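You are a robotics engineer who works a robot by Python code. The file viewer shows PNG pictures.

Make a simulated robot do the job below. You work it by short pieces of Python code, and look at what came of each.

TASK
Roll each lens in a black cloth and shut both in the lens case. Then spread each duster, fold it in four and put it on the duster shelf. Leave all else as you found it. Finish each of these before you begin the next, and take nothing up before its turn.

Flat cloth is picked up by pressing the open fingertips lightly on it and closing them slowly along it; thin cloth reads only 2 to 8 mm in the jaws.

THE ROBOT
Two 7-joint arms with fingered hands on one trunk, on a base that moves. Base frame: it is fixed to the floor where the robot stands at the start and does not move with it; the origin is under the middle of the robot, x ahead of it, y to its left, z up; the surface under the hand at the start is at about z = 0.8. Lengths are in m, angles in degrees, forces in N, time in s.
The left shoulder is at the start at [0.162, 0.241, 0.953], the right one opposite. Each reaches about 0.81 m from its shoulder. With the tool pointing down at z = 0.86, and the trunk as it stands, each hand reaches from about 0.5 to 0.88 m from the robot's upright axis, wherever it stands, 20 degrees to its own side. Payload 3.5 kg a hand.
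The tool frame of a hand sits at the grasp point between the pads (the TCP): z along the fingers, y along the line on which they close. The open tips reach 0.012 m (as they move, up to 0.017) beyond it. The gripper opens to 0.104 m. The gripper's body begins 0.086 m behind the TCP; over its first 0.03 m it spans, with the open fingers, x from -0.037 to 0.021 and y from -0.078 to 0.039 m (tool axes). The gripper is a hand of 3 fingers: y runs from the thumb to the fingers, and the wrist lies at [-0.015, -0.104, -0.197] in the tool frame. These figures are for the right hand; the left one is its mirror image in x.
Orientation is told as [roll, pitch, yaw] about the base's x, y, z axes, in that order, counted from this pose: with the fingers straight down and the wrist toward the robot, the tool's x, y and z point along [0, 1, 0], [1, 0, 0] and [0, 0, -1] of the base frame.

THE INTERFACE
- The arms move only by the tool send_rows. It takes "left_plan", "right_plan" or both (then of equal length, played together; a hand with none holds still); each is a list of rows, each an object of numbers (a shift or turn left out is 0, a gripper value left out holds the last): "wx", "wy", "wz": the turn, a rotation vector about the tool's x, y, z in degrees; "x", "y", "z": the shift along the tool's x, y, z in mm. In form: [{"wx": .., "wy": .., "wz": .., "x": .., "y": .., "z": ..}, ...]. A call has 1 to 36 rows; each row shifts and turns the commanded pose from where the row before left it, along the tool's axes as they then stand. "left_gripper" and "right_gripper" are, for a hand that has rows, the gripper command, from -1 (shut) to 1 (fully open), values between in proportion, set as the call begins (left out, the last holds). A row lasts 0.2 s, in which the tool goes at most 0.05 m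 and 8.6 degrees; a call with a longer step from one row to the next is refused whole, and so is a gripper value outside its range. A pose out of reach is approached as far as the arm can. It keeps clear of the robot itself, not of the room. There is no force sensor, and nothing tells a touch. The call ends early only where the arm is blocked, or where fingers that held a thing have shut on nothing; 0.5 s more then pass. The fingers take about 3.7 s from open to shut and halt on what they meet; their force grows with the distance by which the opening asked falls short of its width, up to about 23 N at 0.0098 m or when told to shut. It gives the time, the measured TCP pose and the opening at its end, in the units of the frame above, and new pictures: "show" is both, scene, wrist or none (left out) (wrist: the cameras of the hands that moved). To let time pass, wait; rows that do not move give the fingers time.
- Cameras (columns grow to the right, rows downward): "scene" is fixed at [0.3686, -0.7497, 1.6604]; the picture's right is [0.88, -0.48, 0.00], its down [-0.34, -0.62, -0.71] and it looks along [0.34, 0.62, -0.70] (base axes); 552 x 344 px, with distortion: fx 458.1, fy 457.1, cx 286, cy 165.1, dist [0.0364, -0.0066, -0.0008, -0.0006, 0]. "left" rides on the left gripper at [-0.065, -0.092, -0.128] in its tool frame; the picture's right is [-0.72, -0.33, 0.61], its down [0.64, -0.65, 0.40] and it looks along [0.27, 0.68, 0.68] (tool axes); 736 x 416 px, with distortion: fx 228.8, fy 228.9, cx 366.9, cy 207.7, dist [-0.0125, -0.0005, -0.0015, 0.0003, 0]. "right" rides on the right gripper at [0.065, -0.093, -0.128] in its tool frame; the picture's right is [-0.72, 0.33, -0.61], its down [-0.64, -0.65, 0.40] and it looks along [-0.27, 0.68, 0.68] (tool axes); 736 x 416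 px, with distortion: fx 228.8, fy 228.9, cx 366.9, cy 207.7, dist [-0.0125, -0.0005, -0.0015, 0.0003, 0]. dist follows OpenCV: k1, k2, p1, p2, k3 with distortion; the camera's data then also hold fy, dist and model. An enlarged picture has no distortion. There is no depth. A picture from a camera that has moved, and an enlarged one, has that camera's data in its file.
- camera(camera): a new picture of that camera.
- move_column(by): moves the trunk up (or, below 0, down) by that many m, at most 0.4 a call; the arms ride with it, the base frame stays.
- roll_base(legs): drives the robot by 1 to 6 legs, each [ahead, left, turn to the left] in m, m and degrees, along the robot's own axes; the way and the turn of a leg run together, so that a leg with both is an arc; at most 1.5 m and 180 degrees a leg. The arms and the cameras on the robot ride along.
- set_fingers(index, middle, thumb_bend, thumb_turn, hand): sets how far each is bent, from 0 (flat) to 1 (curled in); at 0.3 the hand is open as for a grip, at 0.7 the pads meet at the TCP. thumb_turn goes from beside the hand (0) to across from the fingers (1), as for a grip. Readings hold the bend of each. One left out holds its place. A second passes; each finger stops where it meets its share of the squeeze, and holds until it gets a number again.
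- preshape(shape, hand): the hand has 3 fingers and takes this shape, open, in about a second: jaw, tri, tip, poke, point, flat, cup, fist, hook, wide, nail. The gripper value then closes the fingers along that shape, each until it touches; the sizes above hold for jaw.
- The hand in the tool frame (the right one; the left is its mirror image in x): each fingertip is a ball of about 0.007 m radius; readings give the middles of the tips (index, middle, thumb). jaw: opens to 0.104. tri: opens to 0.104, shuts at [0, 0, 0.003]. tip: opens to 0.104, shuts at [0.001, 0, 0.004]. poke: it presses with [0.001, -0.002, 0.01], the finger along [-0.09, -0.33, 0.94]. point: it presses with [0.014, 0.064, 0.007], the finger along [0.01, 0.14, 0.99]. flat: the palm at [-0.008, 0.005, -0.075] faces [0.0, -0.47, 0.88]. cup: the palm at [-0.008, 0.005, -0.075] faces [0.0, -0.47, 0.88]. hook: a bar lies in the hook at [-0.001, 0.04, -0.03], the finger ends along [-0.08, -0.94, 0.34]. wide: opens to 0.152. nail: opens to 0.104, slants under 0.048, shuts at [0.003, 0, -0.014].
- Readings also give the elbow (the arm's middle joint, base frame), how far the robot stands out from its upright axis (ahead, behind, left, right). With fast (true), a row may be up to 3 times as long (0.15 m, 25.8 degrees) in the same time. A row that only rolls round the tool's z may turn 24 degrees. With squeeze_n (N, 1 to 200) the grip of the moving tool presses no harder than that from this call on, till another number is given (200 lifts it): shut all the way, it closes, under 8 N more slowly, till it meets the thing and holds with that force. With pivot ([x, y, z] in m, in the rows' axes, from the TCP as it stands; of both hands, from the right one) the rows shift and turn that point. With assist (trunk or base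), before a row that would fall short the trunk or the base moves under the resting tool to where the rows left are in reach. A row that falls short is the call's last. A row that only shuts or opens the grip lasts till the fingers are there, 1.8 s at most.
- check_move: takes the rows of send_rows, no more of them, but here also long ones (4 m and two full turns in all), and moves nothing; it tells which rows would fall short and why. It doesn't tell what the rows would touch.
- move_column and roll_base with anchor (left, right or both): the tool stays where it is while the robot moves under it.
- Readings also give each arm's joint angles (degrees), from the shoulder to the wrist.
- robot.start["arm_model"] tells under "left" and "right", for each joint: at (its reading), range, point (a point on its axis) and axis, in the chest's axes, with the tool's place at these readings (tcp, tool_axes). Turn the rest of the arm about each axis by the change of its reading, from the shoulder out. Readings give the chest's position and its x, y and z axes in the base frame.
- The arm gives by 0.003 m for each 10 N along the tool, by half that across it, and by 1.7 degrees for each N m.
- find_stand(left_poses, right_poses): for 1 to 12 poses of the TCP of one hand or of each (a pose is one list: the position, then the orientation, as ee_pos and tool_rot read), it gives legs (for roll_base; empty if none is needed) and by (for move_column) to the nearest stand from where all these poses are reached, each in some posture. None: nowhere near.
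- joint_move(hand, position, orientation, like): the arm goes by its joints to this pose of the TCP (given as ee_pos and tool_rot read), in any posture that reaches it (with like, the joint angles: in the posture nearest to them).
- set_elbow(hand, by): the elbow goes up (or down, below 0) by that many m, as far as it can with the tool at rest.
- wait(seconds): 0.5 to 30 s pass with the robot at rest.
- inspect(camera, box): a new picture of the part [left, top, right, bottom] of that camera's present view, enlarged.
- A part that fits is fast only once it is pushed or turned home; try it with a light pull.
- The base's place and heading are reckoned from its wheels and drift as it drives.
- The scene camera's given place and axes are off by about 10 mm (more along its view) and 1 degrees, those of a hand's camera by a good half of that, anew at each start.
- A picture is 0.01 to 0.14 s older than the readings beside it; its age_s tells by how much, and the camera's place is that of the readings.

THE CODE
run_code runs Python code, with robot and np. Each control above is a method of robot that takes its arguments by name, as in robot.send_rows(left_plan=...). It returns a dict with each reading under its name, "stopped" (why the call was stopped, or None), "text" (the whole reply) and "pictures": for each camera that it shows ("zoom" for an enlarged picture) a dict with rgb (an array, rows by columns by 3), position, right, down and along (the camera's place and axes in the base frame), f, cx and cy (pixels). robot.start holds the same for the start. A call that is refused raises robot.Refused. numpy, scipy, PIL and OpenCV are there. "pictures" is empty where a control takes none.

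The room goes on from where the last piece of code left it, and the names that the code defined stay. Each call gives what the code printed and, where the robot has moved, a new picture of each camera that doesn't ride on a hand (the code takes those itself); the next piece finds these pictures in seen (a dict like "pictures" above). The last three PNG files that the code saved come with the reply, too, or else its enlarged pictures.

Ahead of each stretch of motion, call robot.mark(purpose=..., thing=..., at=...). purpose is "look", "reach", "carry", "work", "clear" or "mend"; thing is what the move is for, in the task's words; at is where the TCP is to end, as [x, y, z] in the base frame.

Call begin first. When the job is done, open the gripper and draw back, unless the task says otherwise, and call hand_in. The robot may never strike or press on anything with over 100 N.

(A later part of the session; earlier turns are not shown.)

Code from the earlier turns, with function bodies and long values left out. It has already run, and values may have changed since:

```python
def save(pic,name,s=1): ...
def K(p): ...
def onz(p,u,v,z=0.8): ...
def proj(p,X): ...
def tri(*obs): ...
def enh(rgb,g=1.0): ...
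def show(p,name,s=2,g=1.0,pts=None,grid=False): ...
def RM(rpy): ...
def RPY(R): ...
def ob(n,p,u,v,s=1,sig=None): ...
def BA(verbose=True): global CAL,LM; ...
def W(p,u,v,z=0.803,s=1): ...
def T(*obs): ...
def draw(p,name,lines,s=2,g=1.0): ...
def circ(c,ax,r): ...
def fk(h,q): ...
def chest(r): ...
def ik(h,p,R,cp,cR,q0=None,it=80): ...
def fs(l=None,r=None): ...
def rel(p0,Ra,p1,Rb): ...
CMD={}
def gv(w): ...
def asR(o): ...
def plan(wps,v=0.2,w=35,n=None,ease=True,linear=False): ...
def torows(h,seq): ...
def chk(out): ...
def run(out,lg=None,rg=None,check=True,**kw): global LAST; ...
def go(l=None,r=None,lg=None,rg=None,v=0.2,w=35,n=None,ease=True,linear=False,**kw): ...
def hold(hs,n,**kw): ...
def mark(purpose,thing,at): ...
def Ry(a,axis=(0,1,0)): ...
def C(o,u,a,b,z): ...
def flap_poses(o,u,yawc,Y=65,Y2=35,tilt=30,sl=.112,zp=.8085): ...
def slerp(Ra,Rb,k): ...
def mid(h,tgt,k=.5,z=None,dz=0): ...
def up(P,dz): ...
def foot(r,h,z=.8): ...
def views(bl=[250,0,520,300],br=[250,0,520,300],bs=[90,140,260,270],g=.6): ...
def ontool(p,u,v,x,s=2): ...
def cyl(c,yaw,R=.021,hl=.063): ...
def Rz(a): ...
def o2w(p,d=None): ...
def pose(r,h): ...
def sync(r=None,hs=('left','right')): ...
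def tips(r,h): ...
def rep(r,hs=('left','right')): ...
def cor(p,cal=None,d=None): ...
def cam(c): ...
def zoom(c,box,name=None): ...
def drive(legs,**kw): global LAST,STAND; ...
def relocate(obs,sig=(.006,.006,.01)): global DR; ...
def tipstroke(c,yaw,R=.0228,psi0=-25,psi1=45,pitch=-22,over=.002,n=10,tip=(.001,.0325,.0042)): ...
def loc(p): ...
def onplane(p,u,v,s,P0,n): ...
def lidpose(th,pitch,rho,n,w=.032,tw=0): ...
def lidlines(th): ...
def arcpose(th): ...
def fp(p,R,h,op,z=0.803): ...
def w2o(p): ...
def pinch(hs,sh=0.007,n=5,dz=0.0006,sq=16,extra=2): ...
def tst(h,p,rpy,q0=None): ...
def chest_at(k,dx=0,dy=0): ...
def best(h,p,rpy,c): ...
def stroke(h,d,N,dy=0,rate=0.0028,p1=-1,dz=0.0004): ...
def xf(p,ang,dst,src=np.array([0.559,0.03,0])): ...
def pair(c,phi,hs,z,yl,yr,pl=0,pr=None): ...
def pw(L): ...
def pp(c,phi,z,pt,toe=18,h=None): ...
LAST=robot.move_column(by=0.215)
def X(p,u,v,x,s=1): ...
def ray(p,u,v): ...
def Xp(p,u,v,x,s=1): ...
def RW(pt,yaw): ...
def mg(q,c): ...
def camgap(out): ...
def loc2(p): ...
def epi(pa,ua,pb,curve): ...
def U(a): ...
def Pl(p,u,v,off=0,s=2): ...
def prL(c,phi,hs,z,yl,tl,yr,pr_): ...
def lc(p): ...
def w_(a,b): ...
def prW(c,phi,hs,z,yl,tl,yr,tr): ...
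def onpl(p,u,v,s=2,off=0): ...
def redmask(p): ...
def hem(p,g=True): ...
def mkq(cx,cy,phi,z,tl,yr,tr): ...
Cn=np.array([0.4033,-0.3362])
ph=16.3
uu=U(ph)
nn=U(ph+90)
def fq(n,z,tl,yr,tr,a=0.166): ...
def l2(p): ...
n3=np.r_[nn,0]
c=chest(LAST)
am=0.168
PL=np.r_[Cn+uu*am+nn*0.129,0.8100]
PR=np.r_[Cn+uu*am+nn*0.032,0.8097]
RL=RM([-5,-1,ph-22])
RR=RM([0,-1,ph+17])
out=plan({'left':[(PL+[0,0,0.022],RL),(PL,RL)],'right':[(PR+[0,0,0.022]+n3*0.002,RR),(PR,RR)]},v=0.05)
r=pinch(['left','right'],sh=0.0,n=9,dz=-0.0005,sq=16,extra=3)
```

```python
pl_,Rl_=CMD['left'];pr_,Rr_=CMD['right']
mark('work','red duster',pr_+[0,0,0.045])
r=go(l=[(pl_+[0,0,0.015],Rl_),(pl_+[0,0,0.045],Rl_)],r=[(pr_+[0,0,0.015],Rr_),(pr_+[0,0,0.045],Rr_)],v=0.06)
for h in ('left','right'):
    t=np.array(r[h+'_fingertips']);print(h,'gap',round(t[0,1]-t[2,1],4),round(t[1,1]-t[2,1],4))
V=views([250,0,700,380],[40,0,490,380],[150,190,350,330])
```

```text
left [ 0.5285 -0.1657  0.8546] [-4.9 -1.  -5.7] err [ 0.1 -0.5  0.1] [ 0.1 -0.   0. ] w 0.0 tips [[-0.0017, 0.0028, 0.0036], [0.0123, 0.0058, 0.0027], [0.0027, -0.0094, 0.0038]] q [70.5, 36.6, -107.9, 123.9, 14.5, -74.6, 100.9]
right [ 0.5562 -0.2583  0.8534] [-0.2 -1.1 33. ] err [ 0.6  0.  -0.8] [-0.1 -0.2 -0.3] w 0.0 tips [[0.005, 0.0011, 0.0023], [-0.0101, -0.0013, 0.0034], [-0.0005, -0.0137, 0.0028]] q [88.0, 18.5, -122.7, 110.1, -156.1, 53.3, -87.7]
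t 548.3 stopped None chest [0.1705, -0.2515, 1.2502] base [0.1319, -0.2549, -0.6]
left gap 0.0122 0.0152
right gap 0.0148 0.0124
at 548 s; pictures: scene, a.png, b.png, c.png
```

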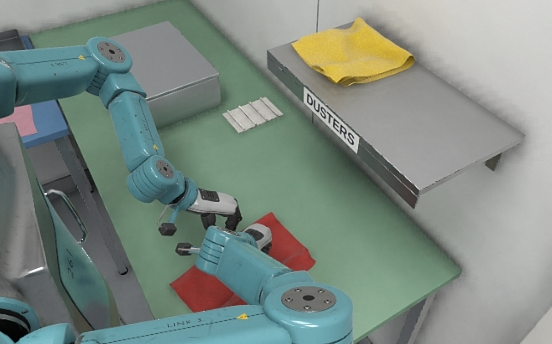

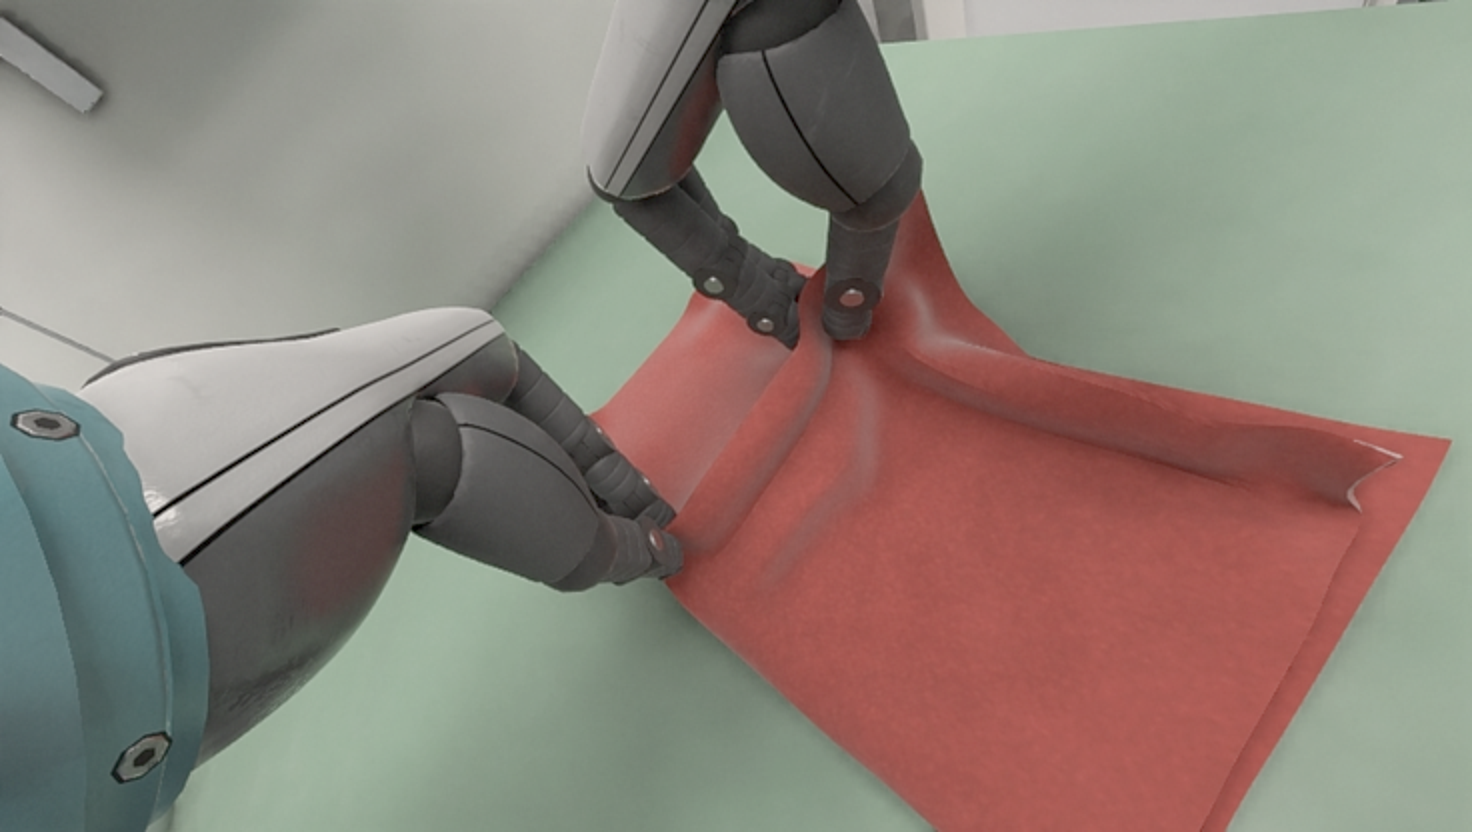

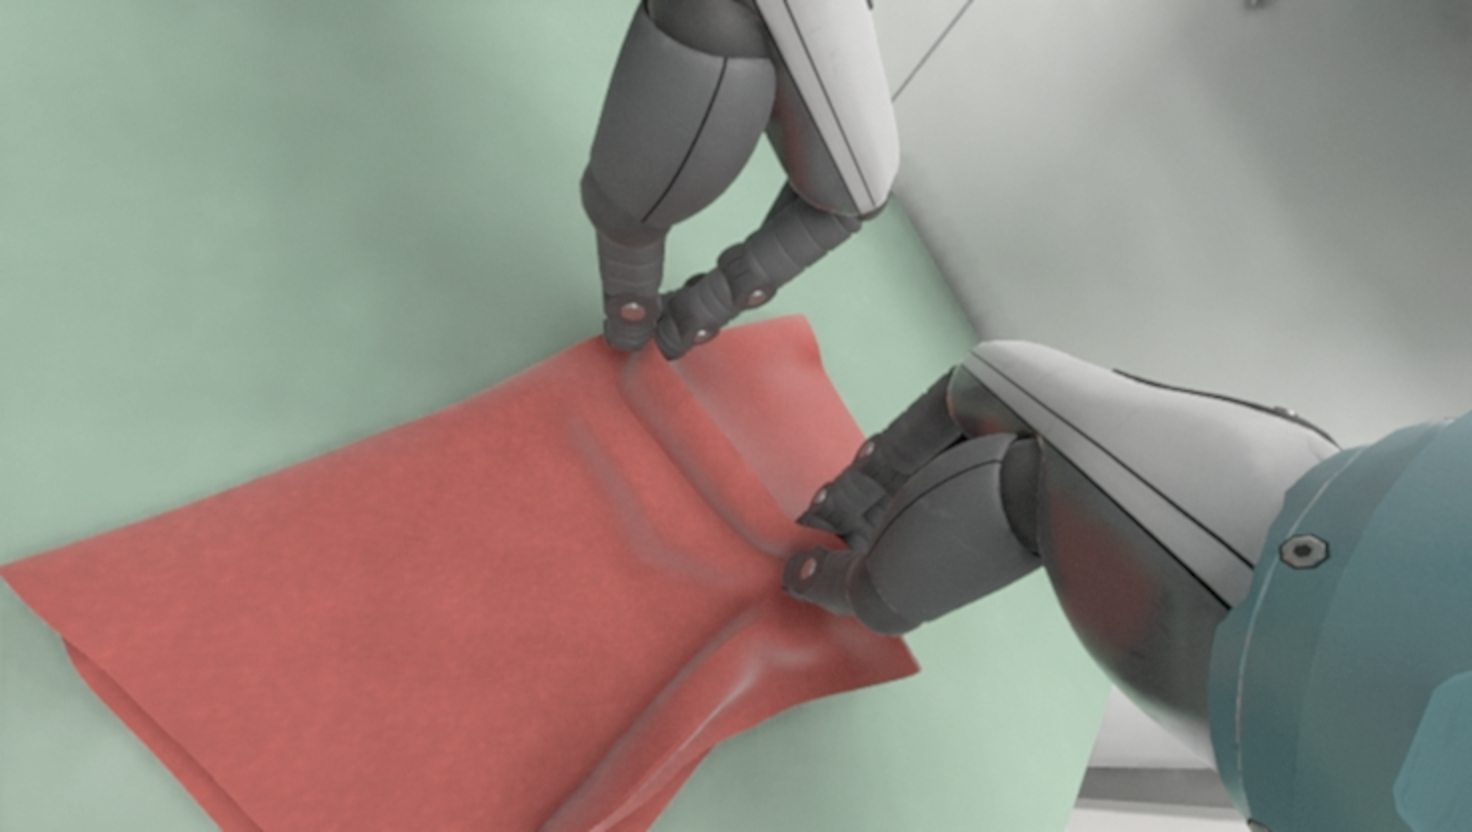

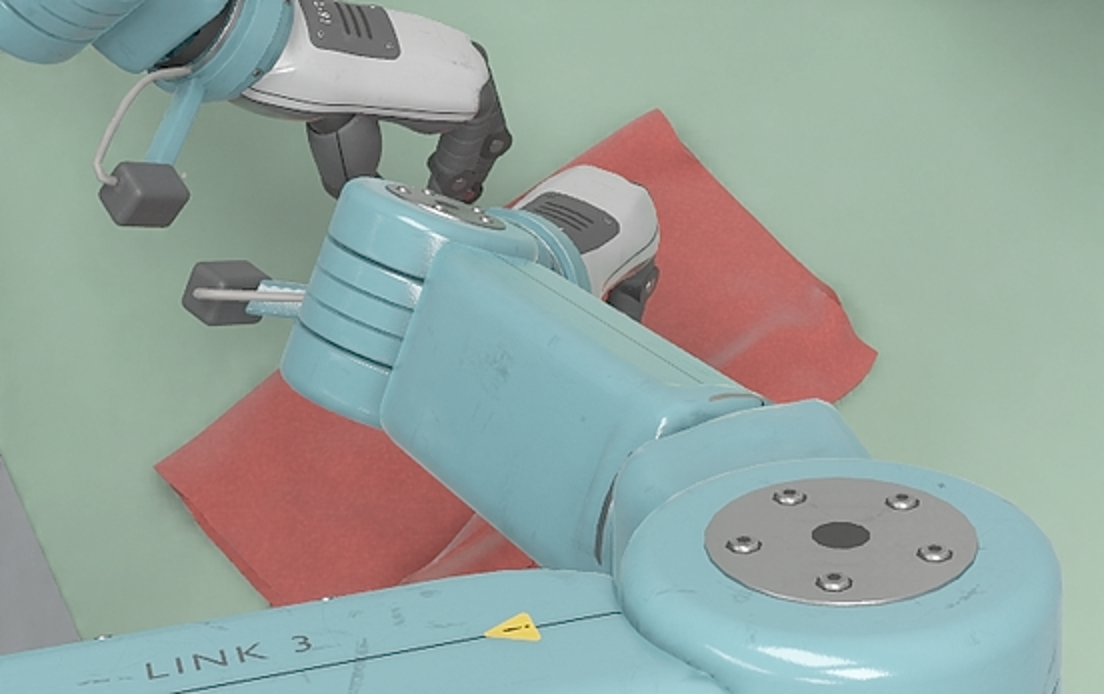

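```python
Bl=zoom('left',[480,40,736,260]);Br=zoom('right',[150,200,420,416])
show(Bl,'a.png',2,0.5);show(Br,'b.png',2,0.5)
for uv in [(1450,440),(1402,457),(1360,510),(1225,830),(1030,357),(1150,380),(1300,410)]: print('L',uv,l2(W(V['left'],*uv,0.802,2)))
for uv in [(715,745),(690,775),(645,830)]: print('R',uv,l2(W(V['right'],*uv,0.802,2)))
for uv in [(877,353),(655,108),(155,466)]: print('S',uv,l2(W(V['scene'],*uv,0.803,2)))
for h in ('left','right'): print(l2(cor(V[h])['position']),cor(V[h])['position'][2])
```

```text
L (1450, 440) [ 0.028 -0.003]
L (1402, 457) [0.033 0.004]
L (1360, 510) [0.034 0.02 ]
L (1225, 830) [0.027 0.104]
L (1030, 357) [ 0.114 -0.003]
L (1150, 380) [ 0.082 -0.004]
L (1300, 410) [ 0.051 -0.004]
R (715, 745) [ 0.114 -0.003]
R (690, 775) [ 0.102 -0.003]
R (645, 830) [ 0.082 -0.002]
S (877, 353) [ 0.285 -0.03 ]
S (655, 108) [0.312 0.138]
S (155, 466) [0.031 0.15 ]
[0.056 0.12 ] 0.987378775771064
[0.051 0.068] 0.9895801749349848
at 548 s; pictures: a.png, b.png
```

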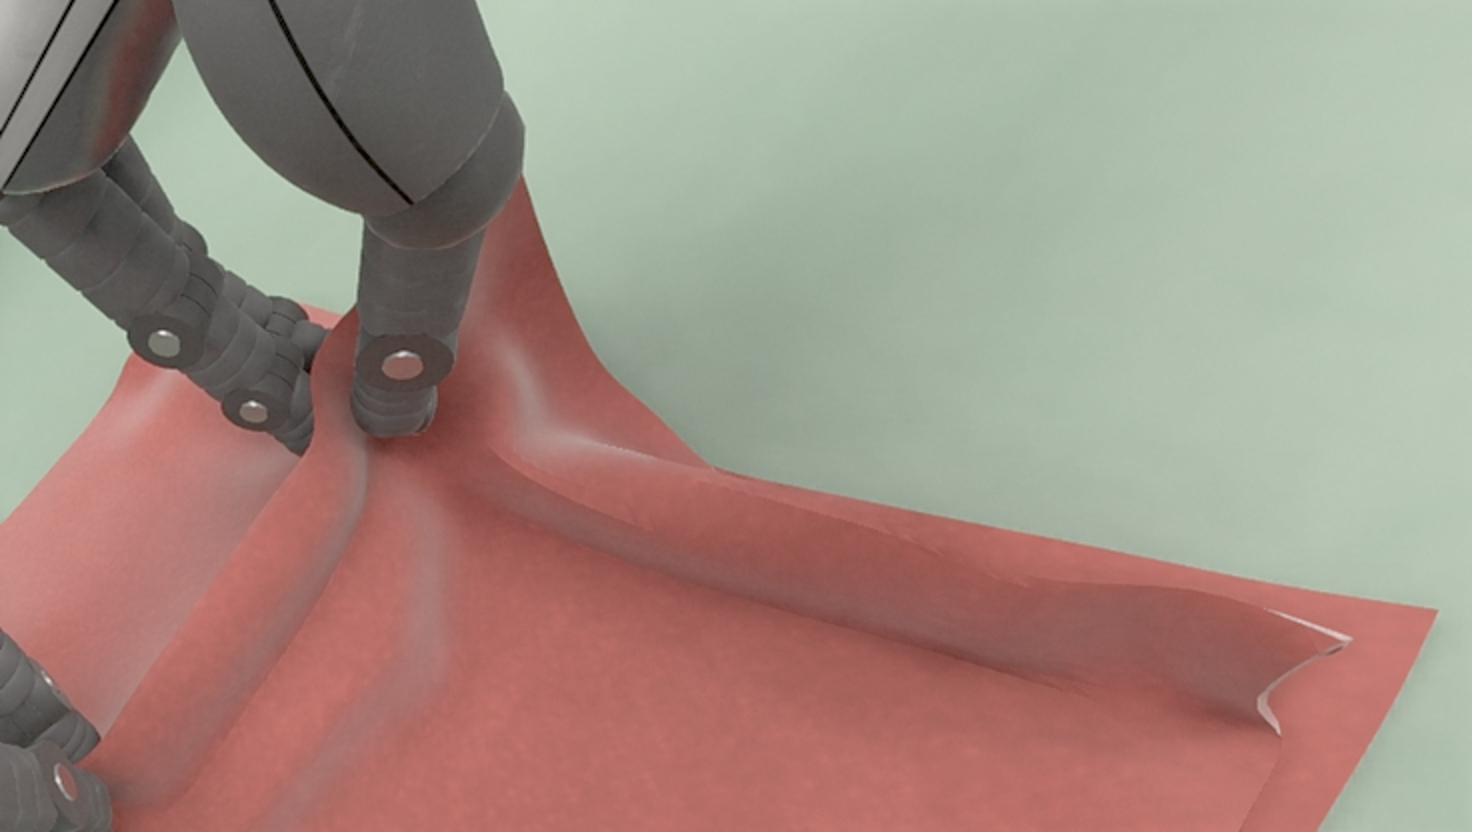

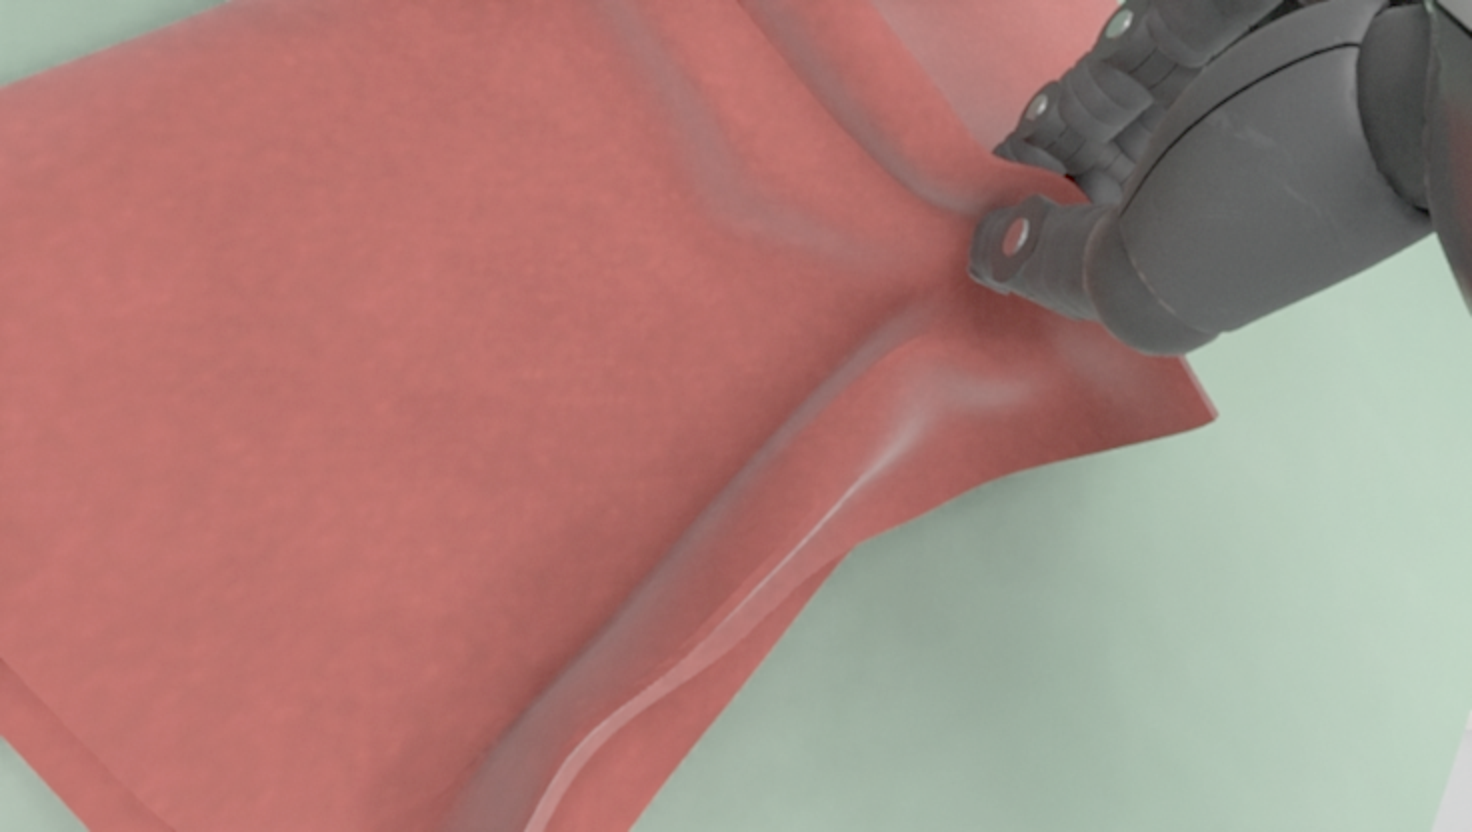

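```python
pl_,Rl_=CMD['left'];pr_,Rr_=CMD['right']
mark('work','red duster',pr_+[0,0,0.06])
r=go(l=[(pl_+[0,0,0.06],Rl_)],r=[(pr_+[0,0,0.06],Rr_)],v=0.07)
for h in ('left','right'):
    t=np.array(r[h+'_fingertips']);print(h,'gap',round(t[0,1]-t[2,1],4),round(t[1,1]-t[2,1],4))
V=views([250,0,700,380],[40,0,490,380],[150,170,350,330])
```

```text
left [ 0.5286 -0.1656  0.9137] [-4.8 -0.9 -5.8] err [ 0.2 -0.3 -0.8] [ 0.2  0.1 -0.1] w 0.0 tips [[-0.0017, 0.0028, 0.0036], [0.0123, 0.0058, 0.0027], [0.0027, -0.0094, 0.0038]] q [76.9, 38.3, -103.8, 131.4, 23.4, -79.9, 98.9]
right [ 0.5567 -0.2584  0.9132] [-0.2 -1.1 33.1] err [ 1.1 -0.  -1. ] [-0.1 -0.2 -0.2] w 0.0 tips [[0.005, 0.0011, 0.0023], [-0.0101, -0.0013, 0.0034], [-0.0005, -0.0137, 0.0028]] q [96.2, 20.5, -119.9, 117.0, -147.3, 55.6, -90.2]
t 550.0 stopped None chest [0.1704, -0.2515, 1.2508] base [0.1319, -0.2549, -0.6]
left gap 0.0122 0.0152
right gap 0.0148 0.0124
at 550 s; pictures: scene, a.png, b.png, c.png
```

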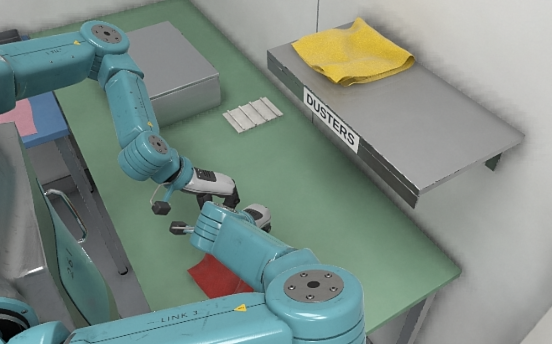

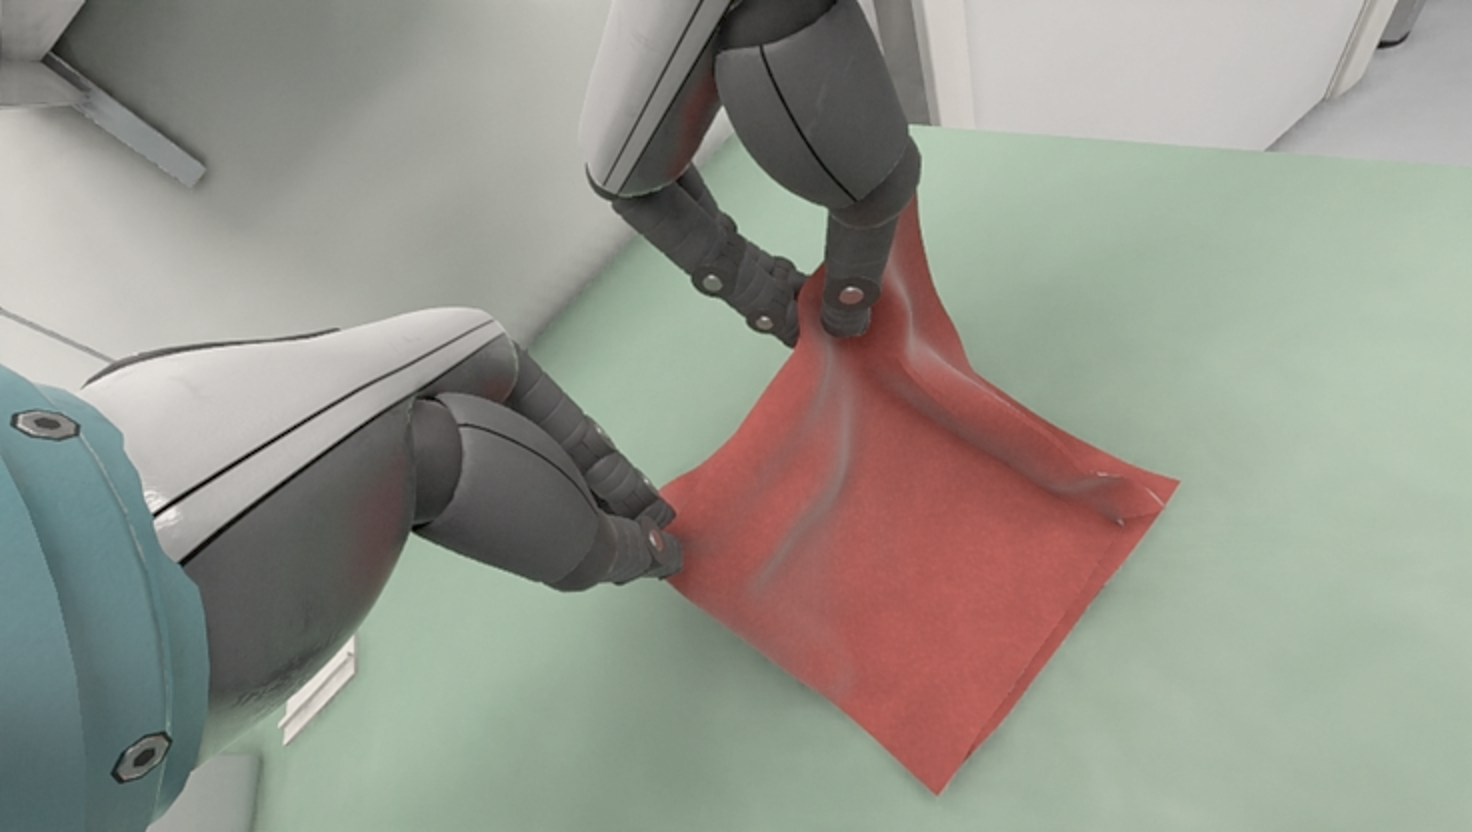

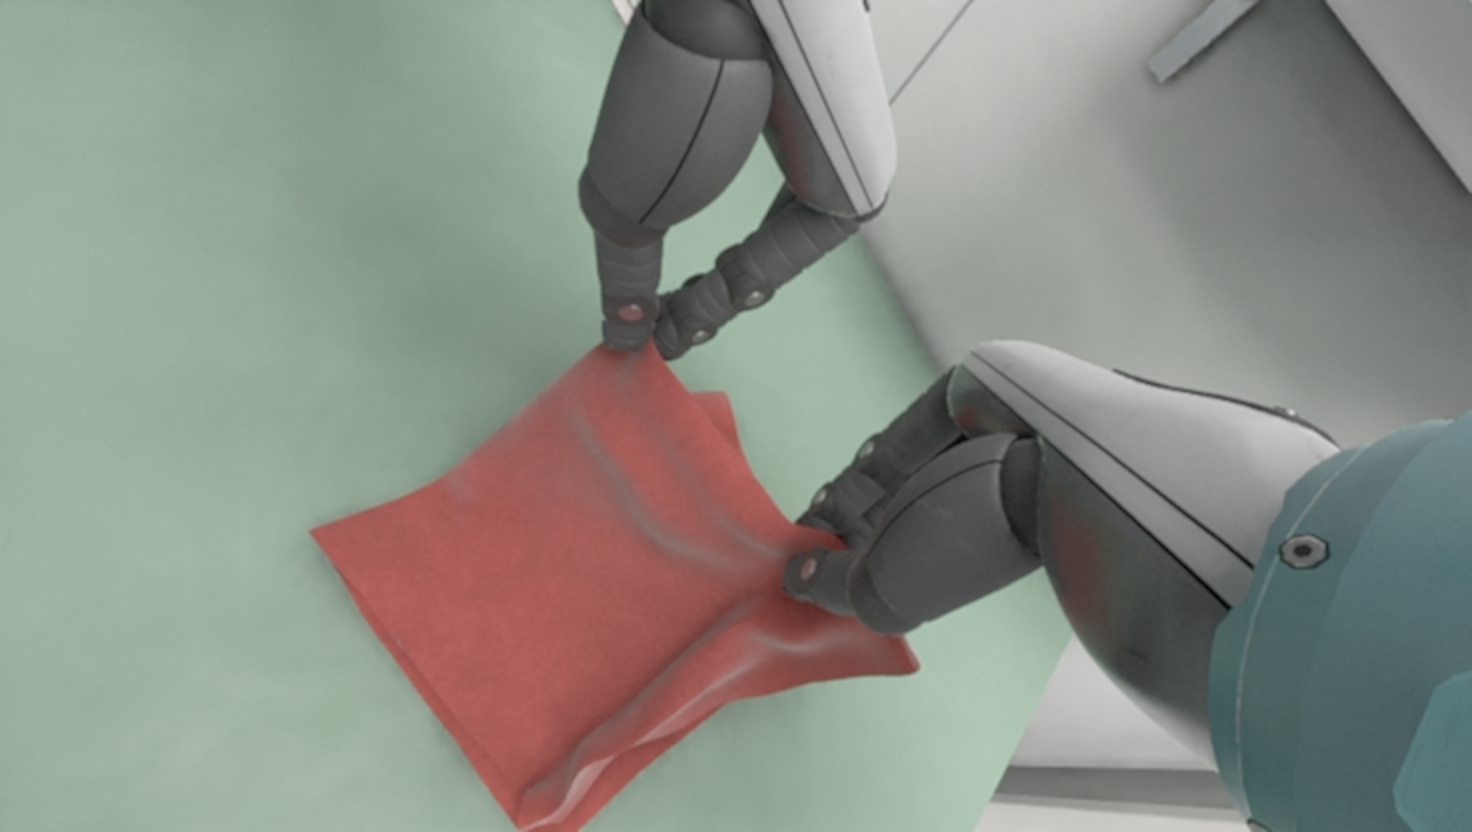

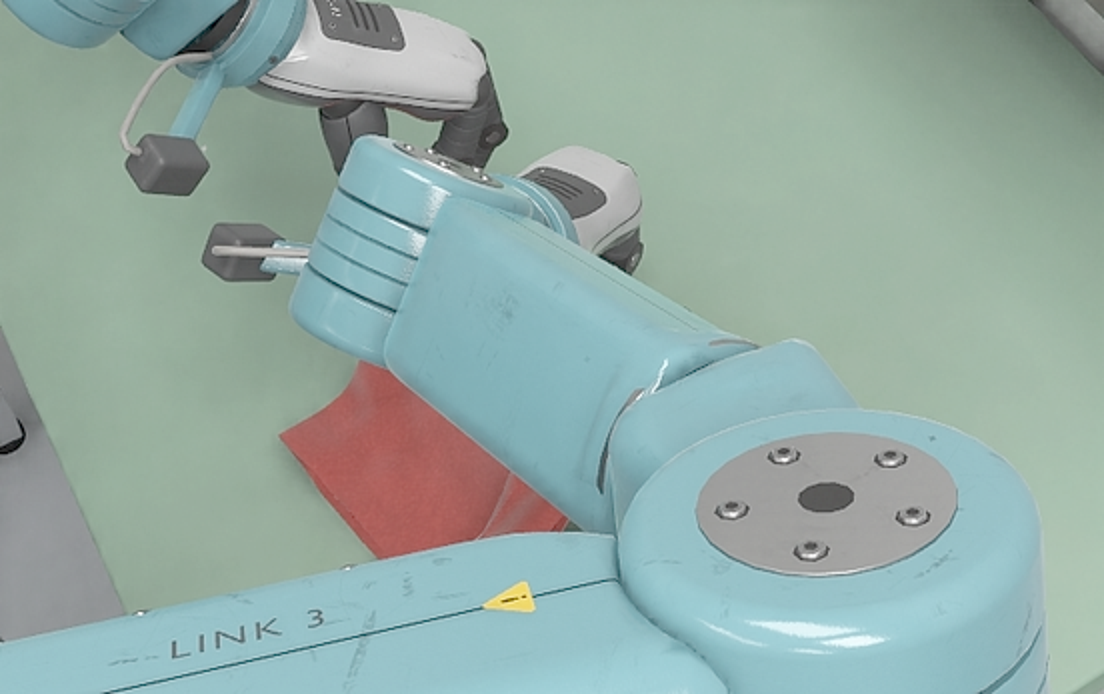

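```python
c=chest(LAST)
def pq(cx,cy,phi,z,pt,tl=22,tr=17,rl=-5,rr=0,h=0.0488):
    u=np.r_[U(phi),0];cc=np.array([cx,cy,z])
    return (cc+u*h,RM([rl,pt,phi-90-tl])),(cc-u*h,RM([rr,pt,phi-90+tr]))
cc0=(CMD['left'][0]+CMD['right'][0])/2;print(cc0)
Q=[pq(cc0[0]+0.003,cc0[1]-0.003,105,0.98,-1),pq(0.60,-0.28,97,1.08,-5,21,18,-4),pq(0.635,-0.315,92.3,1.19,-14,20,19,-2),pq(0.655,-0.32,92.3,1.29,-23,19,19,0),pq(0.685,-0.32,92.3,1.32,-28,19,19,0)]
for q in Q: print(q[0][0].round(3),q[1][0].round(3),mg(q,c))
out=plan(pw(Q),v=0.16);print(len(out['left']),chk(out),camgap(out))
Q2=[pq(x,-0.32,92.3,z,-28,19,19,0) for x,z in [(0.725,1.315),(0.765,1.305),(0.80,1.283),(0.845,1.248),(0.885,1.215),(0.895,1.204)]]
for q in Q2: print(q[0][0].round(3),q[1][0].round(3),mg(q,c))
out2=plan(pw(Q+Q2),v=0.16);print(len(out2['left']),chk(out2),camgap(out2))
```

```text
[ 0.542  -0.2118  0.9144]
[ 0.532 -0.168  0.98 ] [ 0.558 -0.262  0.98 ] [8.5, 22.6]
[ 0.594 -0.232  1.08 ] [ 0.606 -0.328  1.08 ] [22.8, 21.2]
[ 0.633 -0.266  1.19 ] [ 0.637 -0.364  1.19 ] [32.9, 23.2]
[ 0.653 -0.271  1.29 ] [ 0.657 -0.369  1.29 ] [34.8, 29.8]
[ 0.683 -0.271  1.32 ] [ 0.687 -0.369  1.32 ] [37.0, 35.7]
17 ['every row is in reach'] [0.049, 0.049, 0.05, 0.05, 0.051, 0.052, 0.053, 0.054, 0.056, 0.058, 0.06, 0.062, 0.063, 0.063, 0.065, 0.067, 0.068]
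[ 0.723 -0.271  1.315] [ 0.727 -0.369  1.315] [39.7, 41.9]
[ 0.763 -0.271  1.305] [ 0.767 -0.369  1.305] [36.9, 37.3]
[ 0.798 -0.271  1.283] [ 0.802 -0.369  1.283] [34.3, 34.0]
[ 0.843 -0.271  1.248] [ 0.847 -0.369  1.248] [29.8, 27.5]
[ 0.883 -0.271  1.215] [ 0.887 -0.369  1.215] [22.9, 15.4]
[ 0.893 -0.271  1.204] [ 0.897 -0.369  1.204] [20.4, 11.2]
25 ['every row is in reach'] [0.049, 0.049, 0.05, 0.05, 0.051, 0.052, 0.053, 0.055, 0.056, 0.058, 0.06, 0.062, 0.062, 0.063, 0.065, 0.068, 0.068, 0.068, 0.068, 0.068, 0.068, 0.068, 0.068, 0.068, 0.068]
at 550 s; pictures: scene
```

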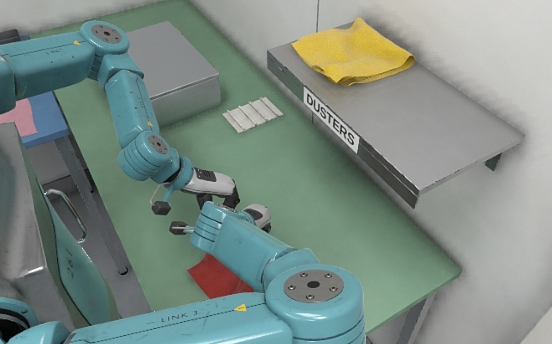

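```python
mark('carry','red duster',Q[-1][1][0])
r=run(plan(pw(Q),v=0.13))
for h in ('left','right'):
    t=np.array(r[h+'_fingertips']);print(h,'gap',round(t[0,1]-t[2,1],4),round(t[1,1]-t[2,1],4))
V=views([250,0,700,380],[40,0,490,380],[250,0,500,230])
```

```text
left [ 0.6834 -0.2715  1.3191] [  0.  -27.8 -16.8] err [ 0.4 -0.3 -0.9] [ 0.1  0.2 -0.1] w 0.0 tips [[-0.0017, 0.0028, 0.0036], [0.0114, 0.0052, 0.0026], [0.0026, -0.0099, 0.0039]] q [117.0, 19.3, -77.7, 99.7, 54.6, -77.9, 67.2]
right [ 0.6875 -0.3686  1.3192] [ -0.2 -27.8  21.3] err [ 0.5  0.2 -0.8] [-0.2  0.1 -0.1] w 0.0 tips [[0.0054, 0.0013, 0.0042], [-0.0098, -0.0005, 0.0043], [-0.0005, -0.0137, 0.0028]] q [137.6, 44.2, -104.0, 109.7, -108.2, 51.6, -120.8]
t 554.4 stopped None chest [0.1706, -0.2514, 1.2508] base [0.1319, -0.2549, -0.6]
left gap 0.0127 0.0151
right gap 0.015 0.0132
at 555 s; pictures: scene, a.png, b.png, c.png
```

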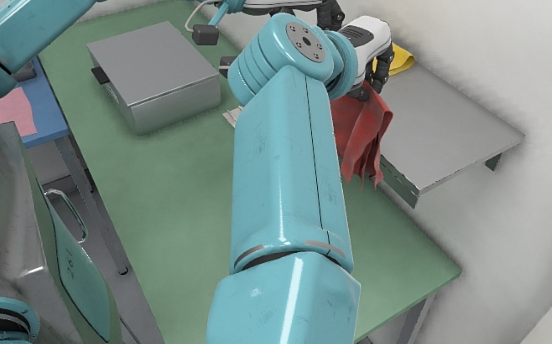

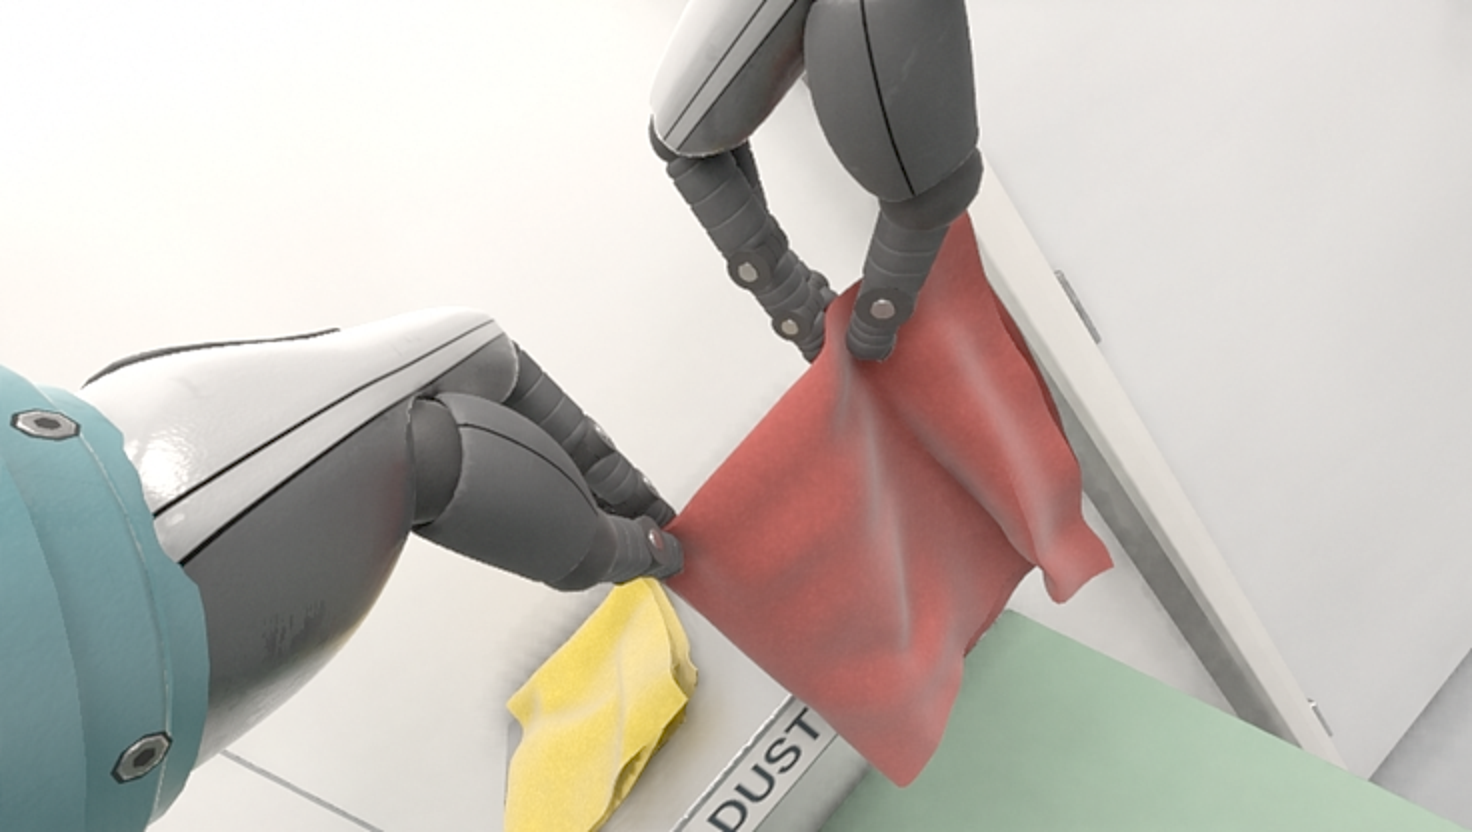

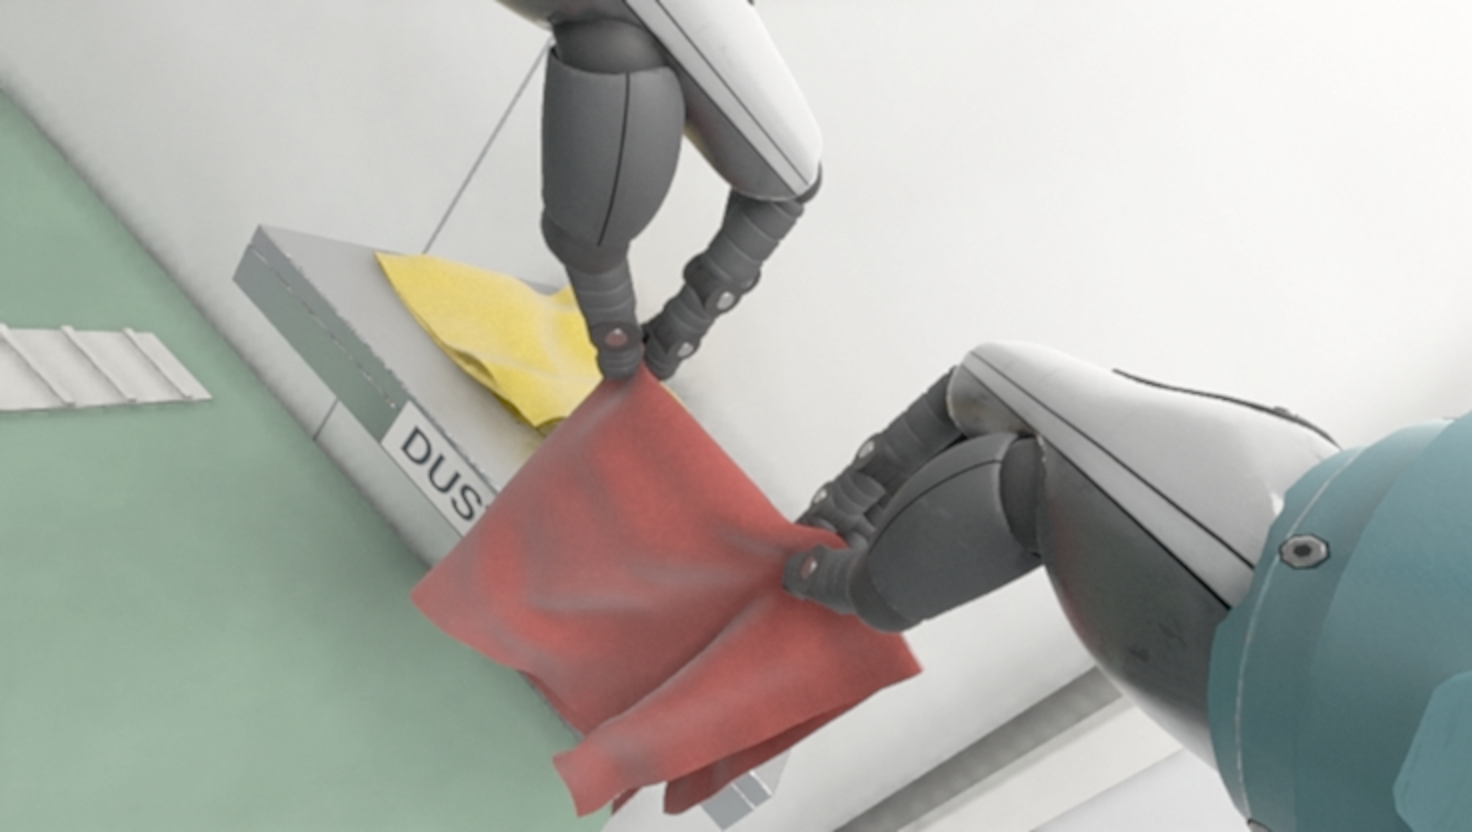

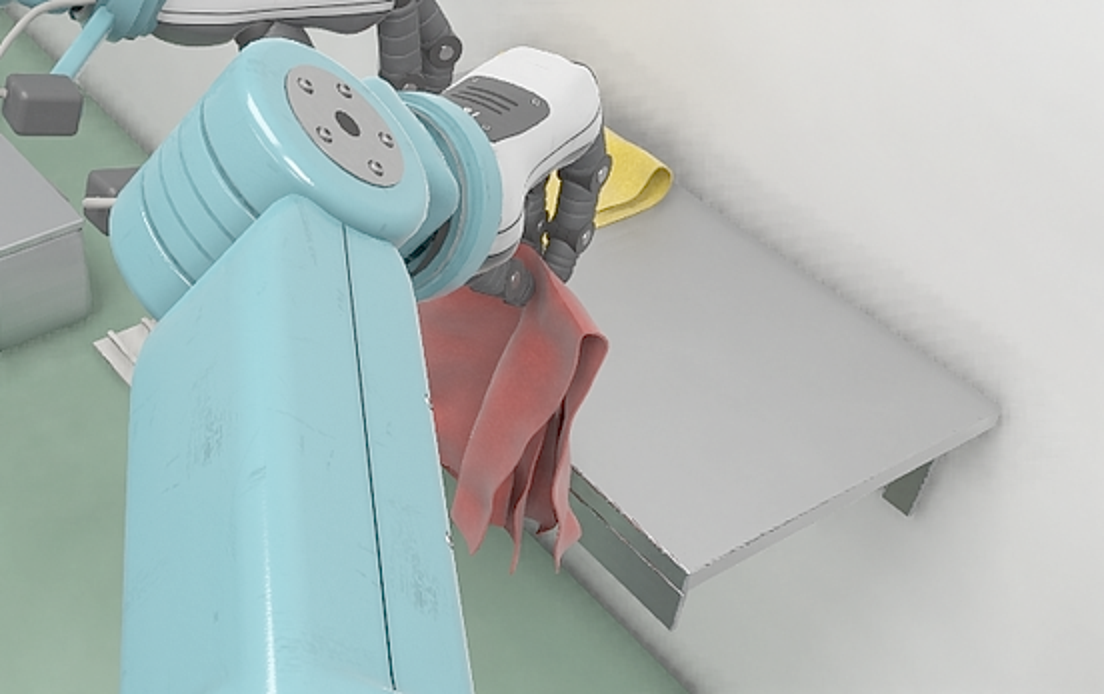

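```python
A=zoom('scene',[325,70,415,205]);show(A,'a.png',2,0.55)
for nm,l,r_ in [('fold corner',(903,787),(412,598)),('outer near corner',(1113,566),(579,816)),('pleat tip',(1060,603),(554,756)),('hem mid',(965,655),(522,671)),('apex right',(968,210),(922,669))]:
    print(nm,T((V['left'],*l,2),(V['right'],*r_,2)))
print('outer near corner',T((V['scene'],472,552,2),(V['right'],579,816,2)))
print('apex right',T((V['scene'],607,342,2),(V['right'],922,669,2)))
print('far outer',T((V['scene'],580,535,2),(V['right'],668,812,2)))
print('inner near',T((V['scene'],512,573,2),(V['right'],613,812,2)))
for uv in [(688,577),(1000,412),(575,468),(672,190),(660,200),(600,227)]: print(uv,W(V['scene'],*uv,1.176,2).round(3))
```

```text
fold corner (array([ 0.6788, -0.259 ,  1.1448]), [0.0003, 0.0003])
outer near corner (array([ 0.6624, -0.3855,  1.1695]), [0.0004, 0.0004])
pleat tip (array([ 0.6657, -0.3605,  1.1731]), [0.0003, 0.0003])
hem mid (array([ 0.6831, -0.3214,  1.166 ]), [0.0006, 0.0006])
apex right (array([ 0.6717, -0.4213,  1.3218]), [0.0017, 0.0017])
outer near corner (array([ 0.6633, -0.3859,  1.1655]), [0.001, 0.001])
apex right (array([ 0.683 , -0.4262,  1.3169]), [0.0013, 0.0013])
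far outer (array([ 0.6966, -0.414 ,  1.1767]), [0.0082, 0.0082])
inner near (array([ 0.6811, -0.3977,  1.1535]), [0.0023, 0.0023])
(688, 577) [ 0.734 -0.455  1.176]
(1000, 412) [ 0.95  -0.446  1.176]
(575, 468) [ 0.733 -0.372  1.176]
(672, 190) [ 0.937 -0.202  1.176]
(660, 200) [ 0.923 -0.207  1.176]
(600, 227) [ 0.873 -0.212  1.176]
at 558 s; pictures: a.png
```

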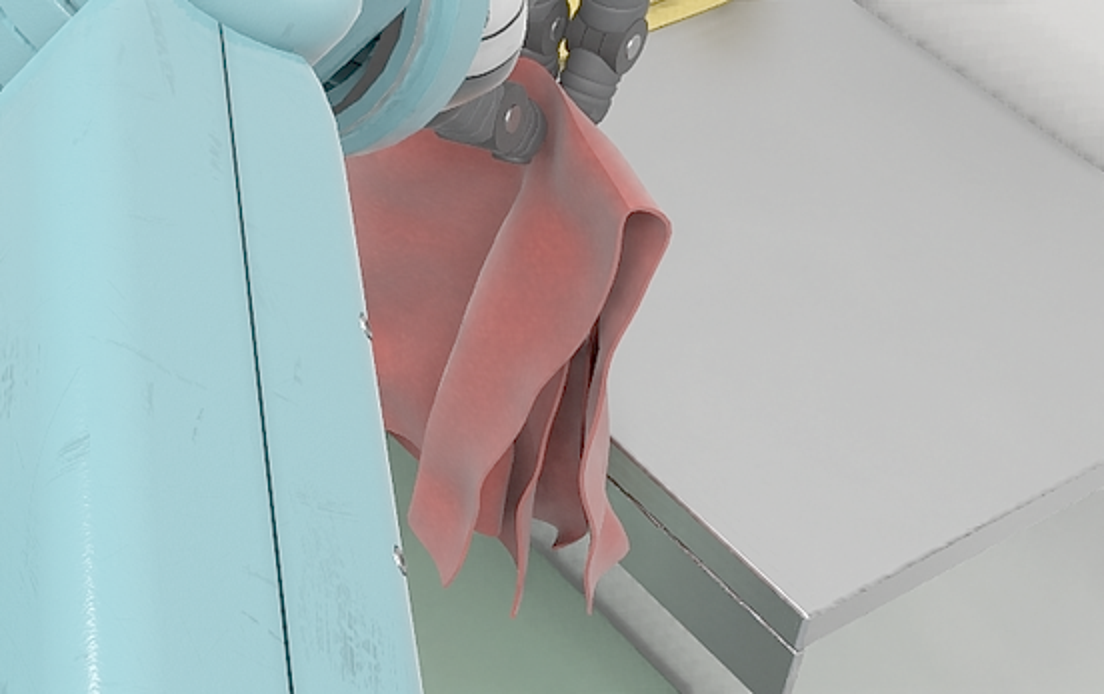

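```python
c=chest(LAST)
Q2=[pq(0.73,-0.321,92,1.322,-28,19,19,0),pq(0.775,-0.320,91,1.313,-28,19,19,0),pq(0.82,-0.317,89,1.288,-28,19,19,0),pq(0.862,-0.314,87,1.252,-29,19,19,0)]
Q3=[pq(0.893,-0.312,85,1.22,-30,19,19,0),pq(0.905,-0.312,84,1.203,-30,19,19,0)]
for q in Q2+Q3: print(q[0][0].round(3),q[1][0].round(3),mg(q,c))
o=plan(pw(Q2+Q3),v=0.08);print(len(o['left']),chk(o),min(camgap(o)))
mark('carry','red duster',Q3[-1][1][0])
r=run(plan(pw(Q2),v=0.08))
V=views([250,0,736,380],[0,0,490,416],[330,20,550,220])
```

```text
[ 0.728 -0.272  1.322] [ 0.732 -0.37   1.322] [38.9, 40.6]
[ 0.774 -0.271  1.313] [ 0.776 -0.369  1.313] [35.9, 36.6]
[ 0.821 -0.268  1.288] [ 0.819 -0.366  1.288] [32.7, 35.8]
[ 0.865 -0.265  1.252] [ 0.859 -0.363  1.252] [28.7, 37.5]
[ 0.897 -0.263  1.22 ] [ 0.889 -0.361  1.22 ] [22.9, 40.0]
[ 0.91  -0.263  1.203] [ 0.9   -0.361  1.203] [16.8, 40.6]
19 ['every row is in reach'] 0.068
left [ 0.8646 -0.2658  1.2508] [ -0.1 -28.9 -21.7] err [ 0.  -0.5 -1.2] [-0.   0.1  0.3] w 0.0 tips [[-0.0017, 0.0028, 0.0036], [0.0114, 0.0046, 0.003], [0.0026, -0.0099, 0.0039]] q [104.4, 6.7, -79.0, 53.1, 57.5, -46.1, 34.7]
right [ 0.8596 -0.3633  1.2513] [ -0.2 -28.8  16.1] err [ 0.1 -0.5 -0.7] [-0.2  0.1  0. ] w 0.0 tips [[0.0054, 0.0013, 0.0042], [-0.0098, -0.0005, 0.0043], [-0.0004, -0.013, 0.0033]] q [119.6, 25.0, -107.5, 70.2, -110.9, 36.3, -131.0]
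t 564.7 stopped None chest [0.1707, -0.2516, 1.2502] base [0.1319, -0.2549, -0.6]
at 565 s; pictures: scene, a.png, b.png, c.png
```

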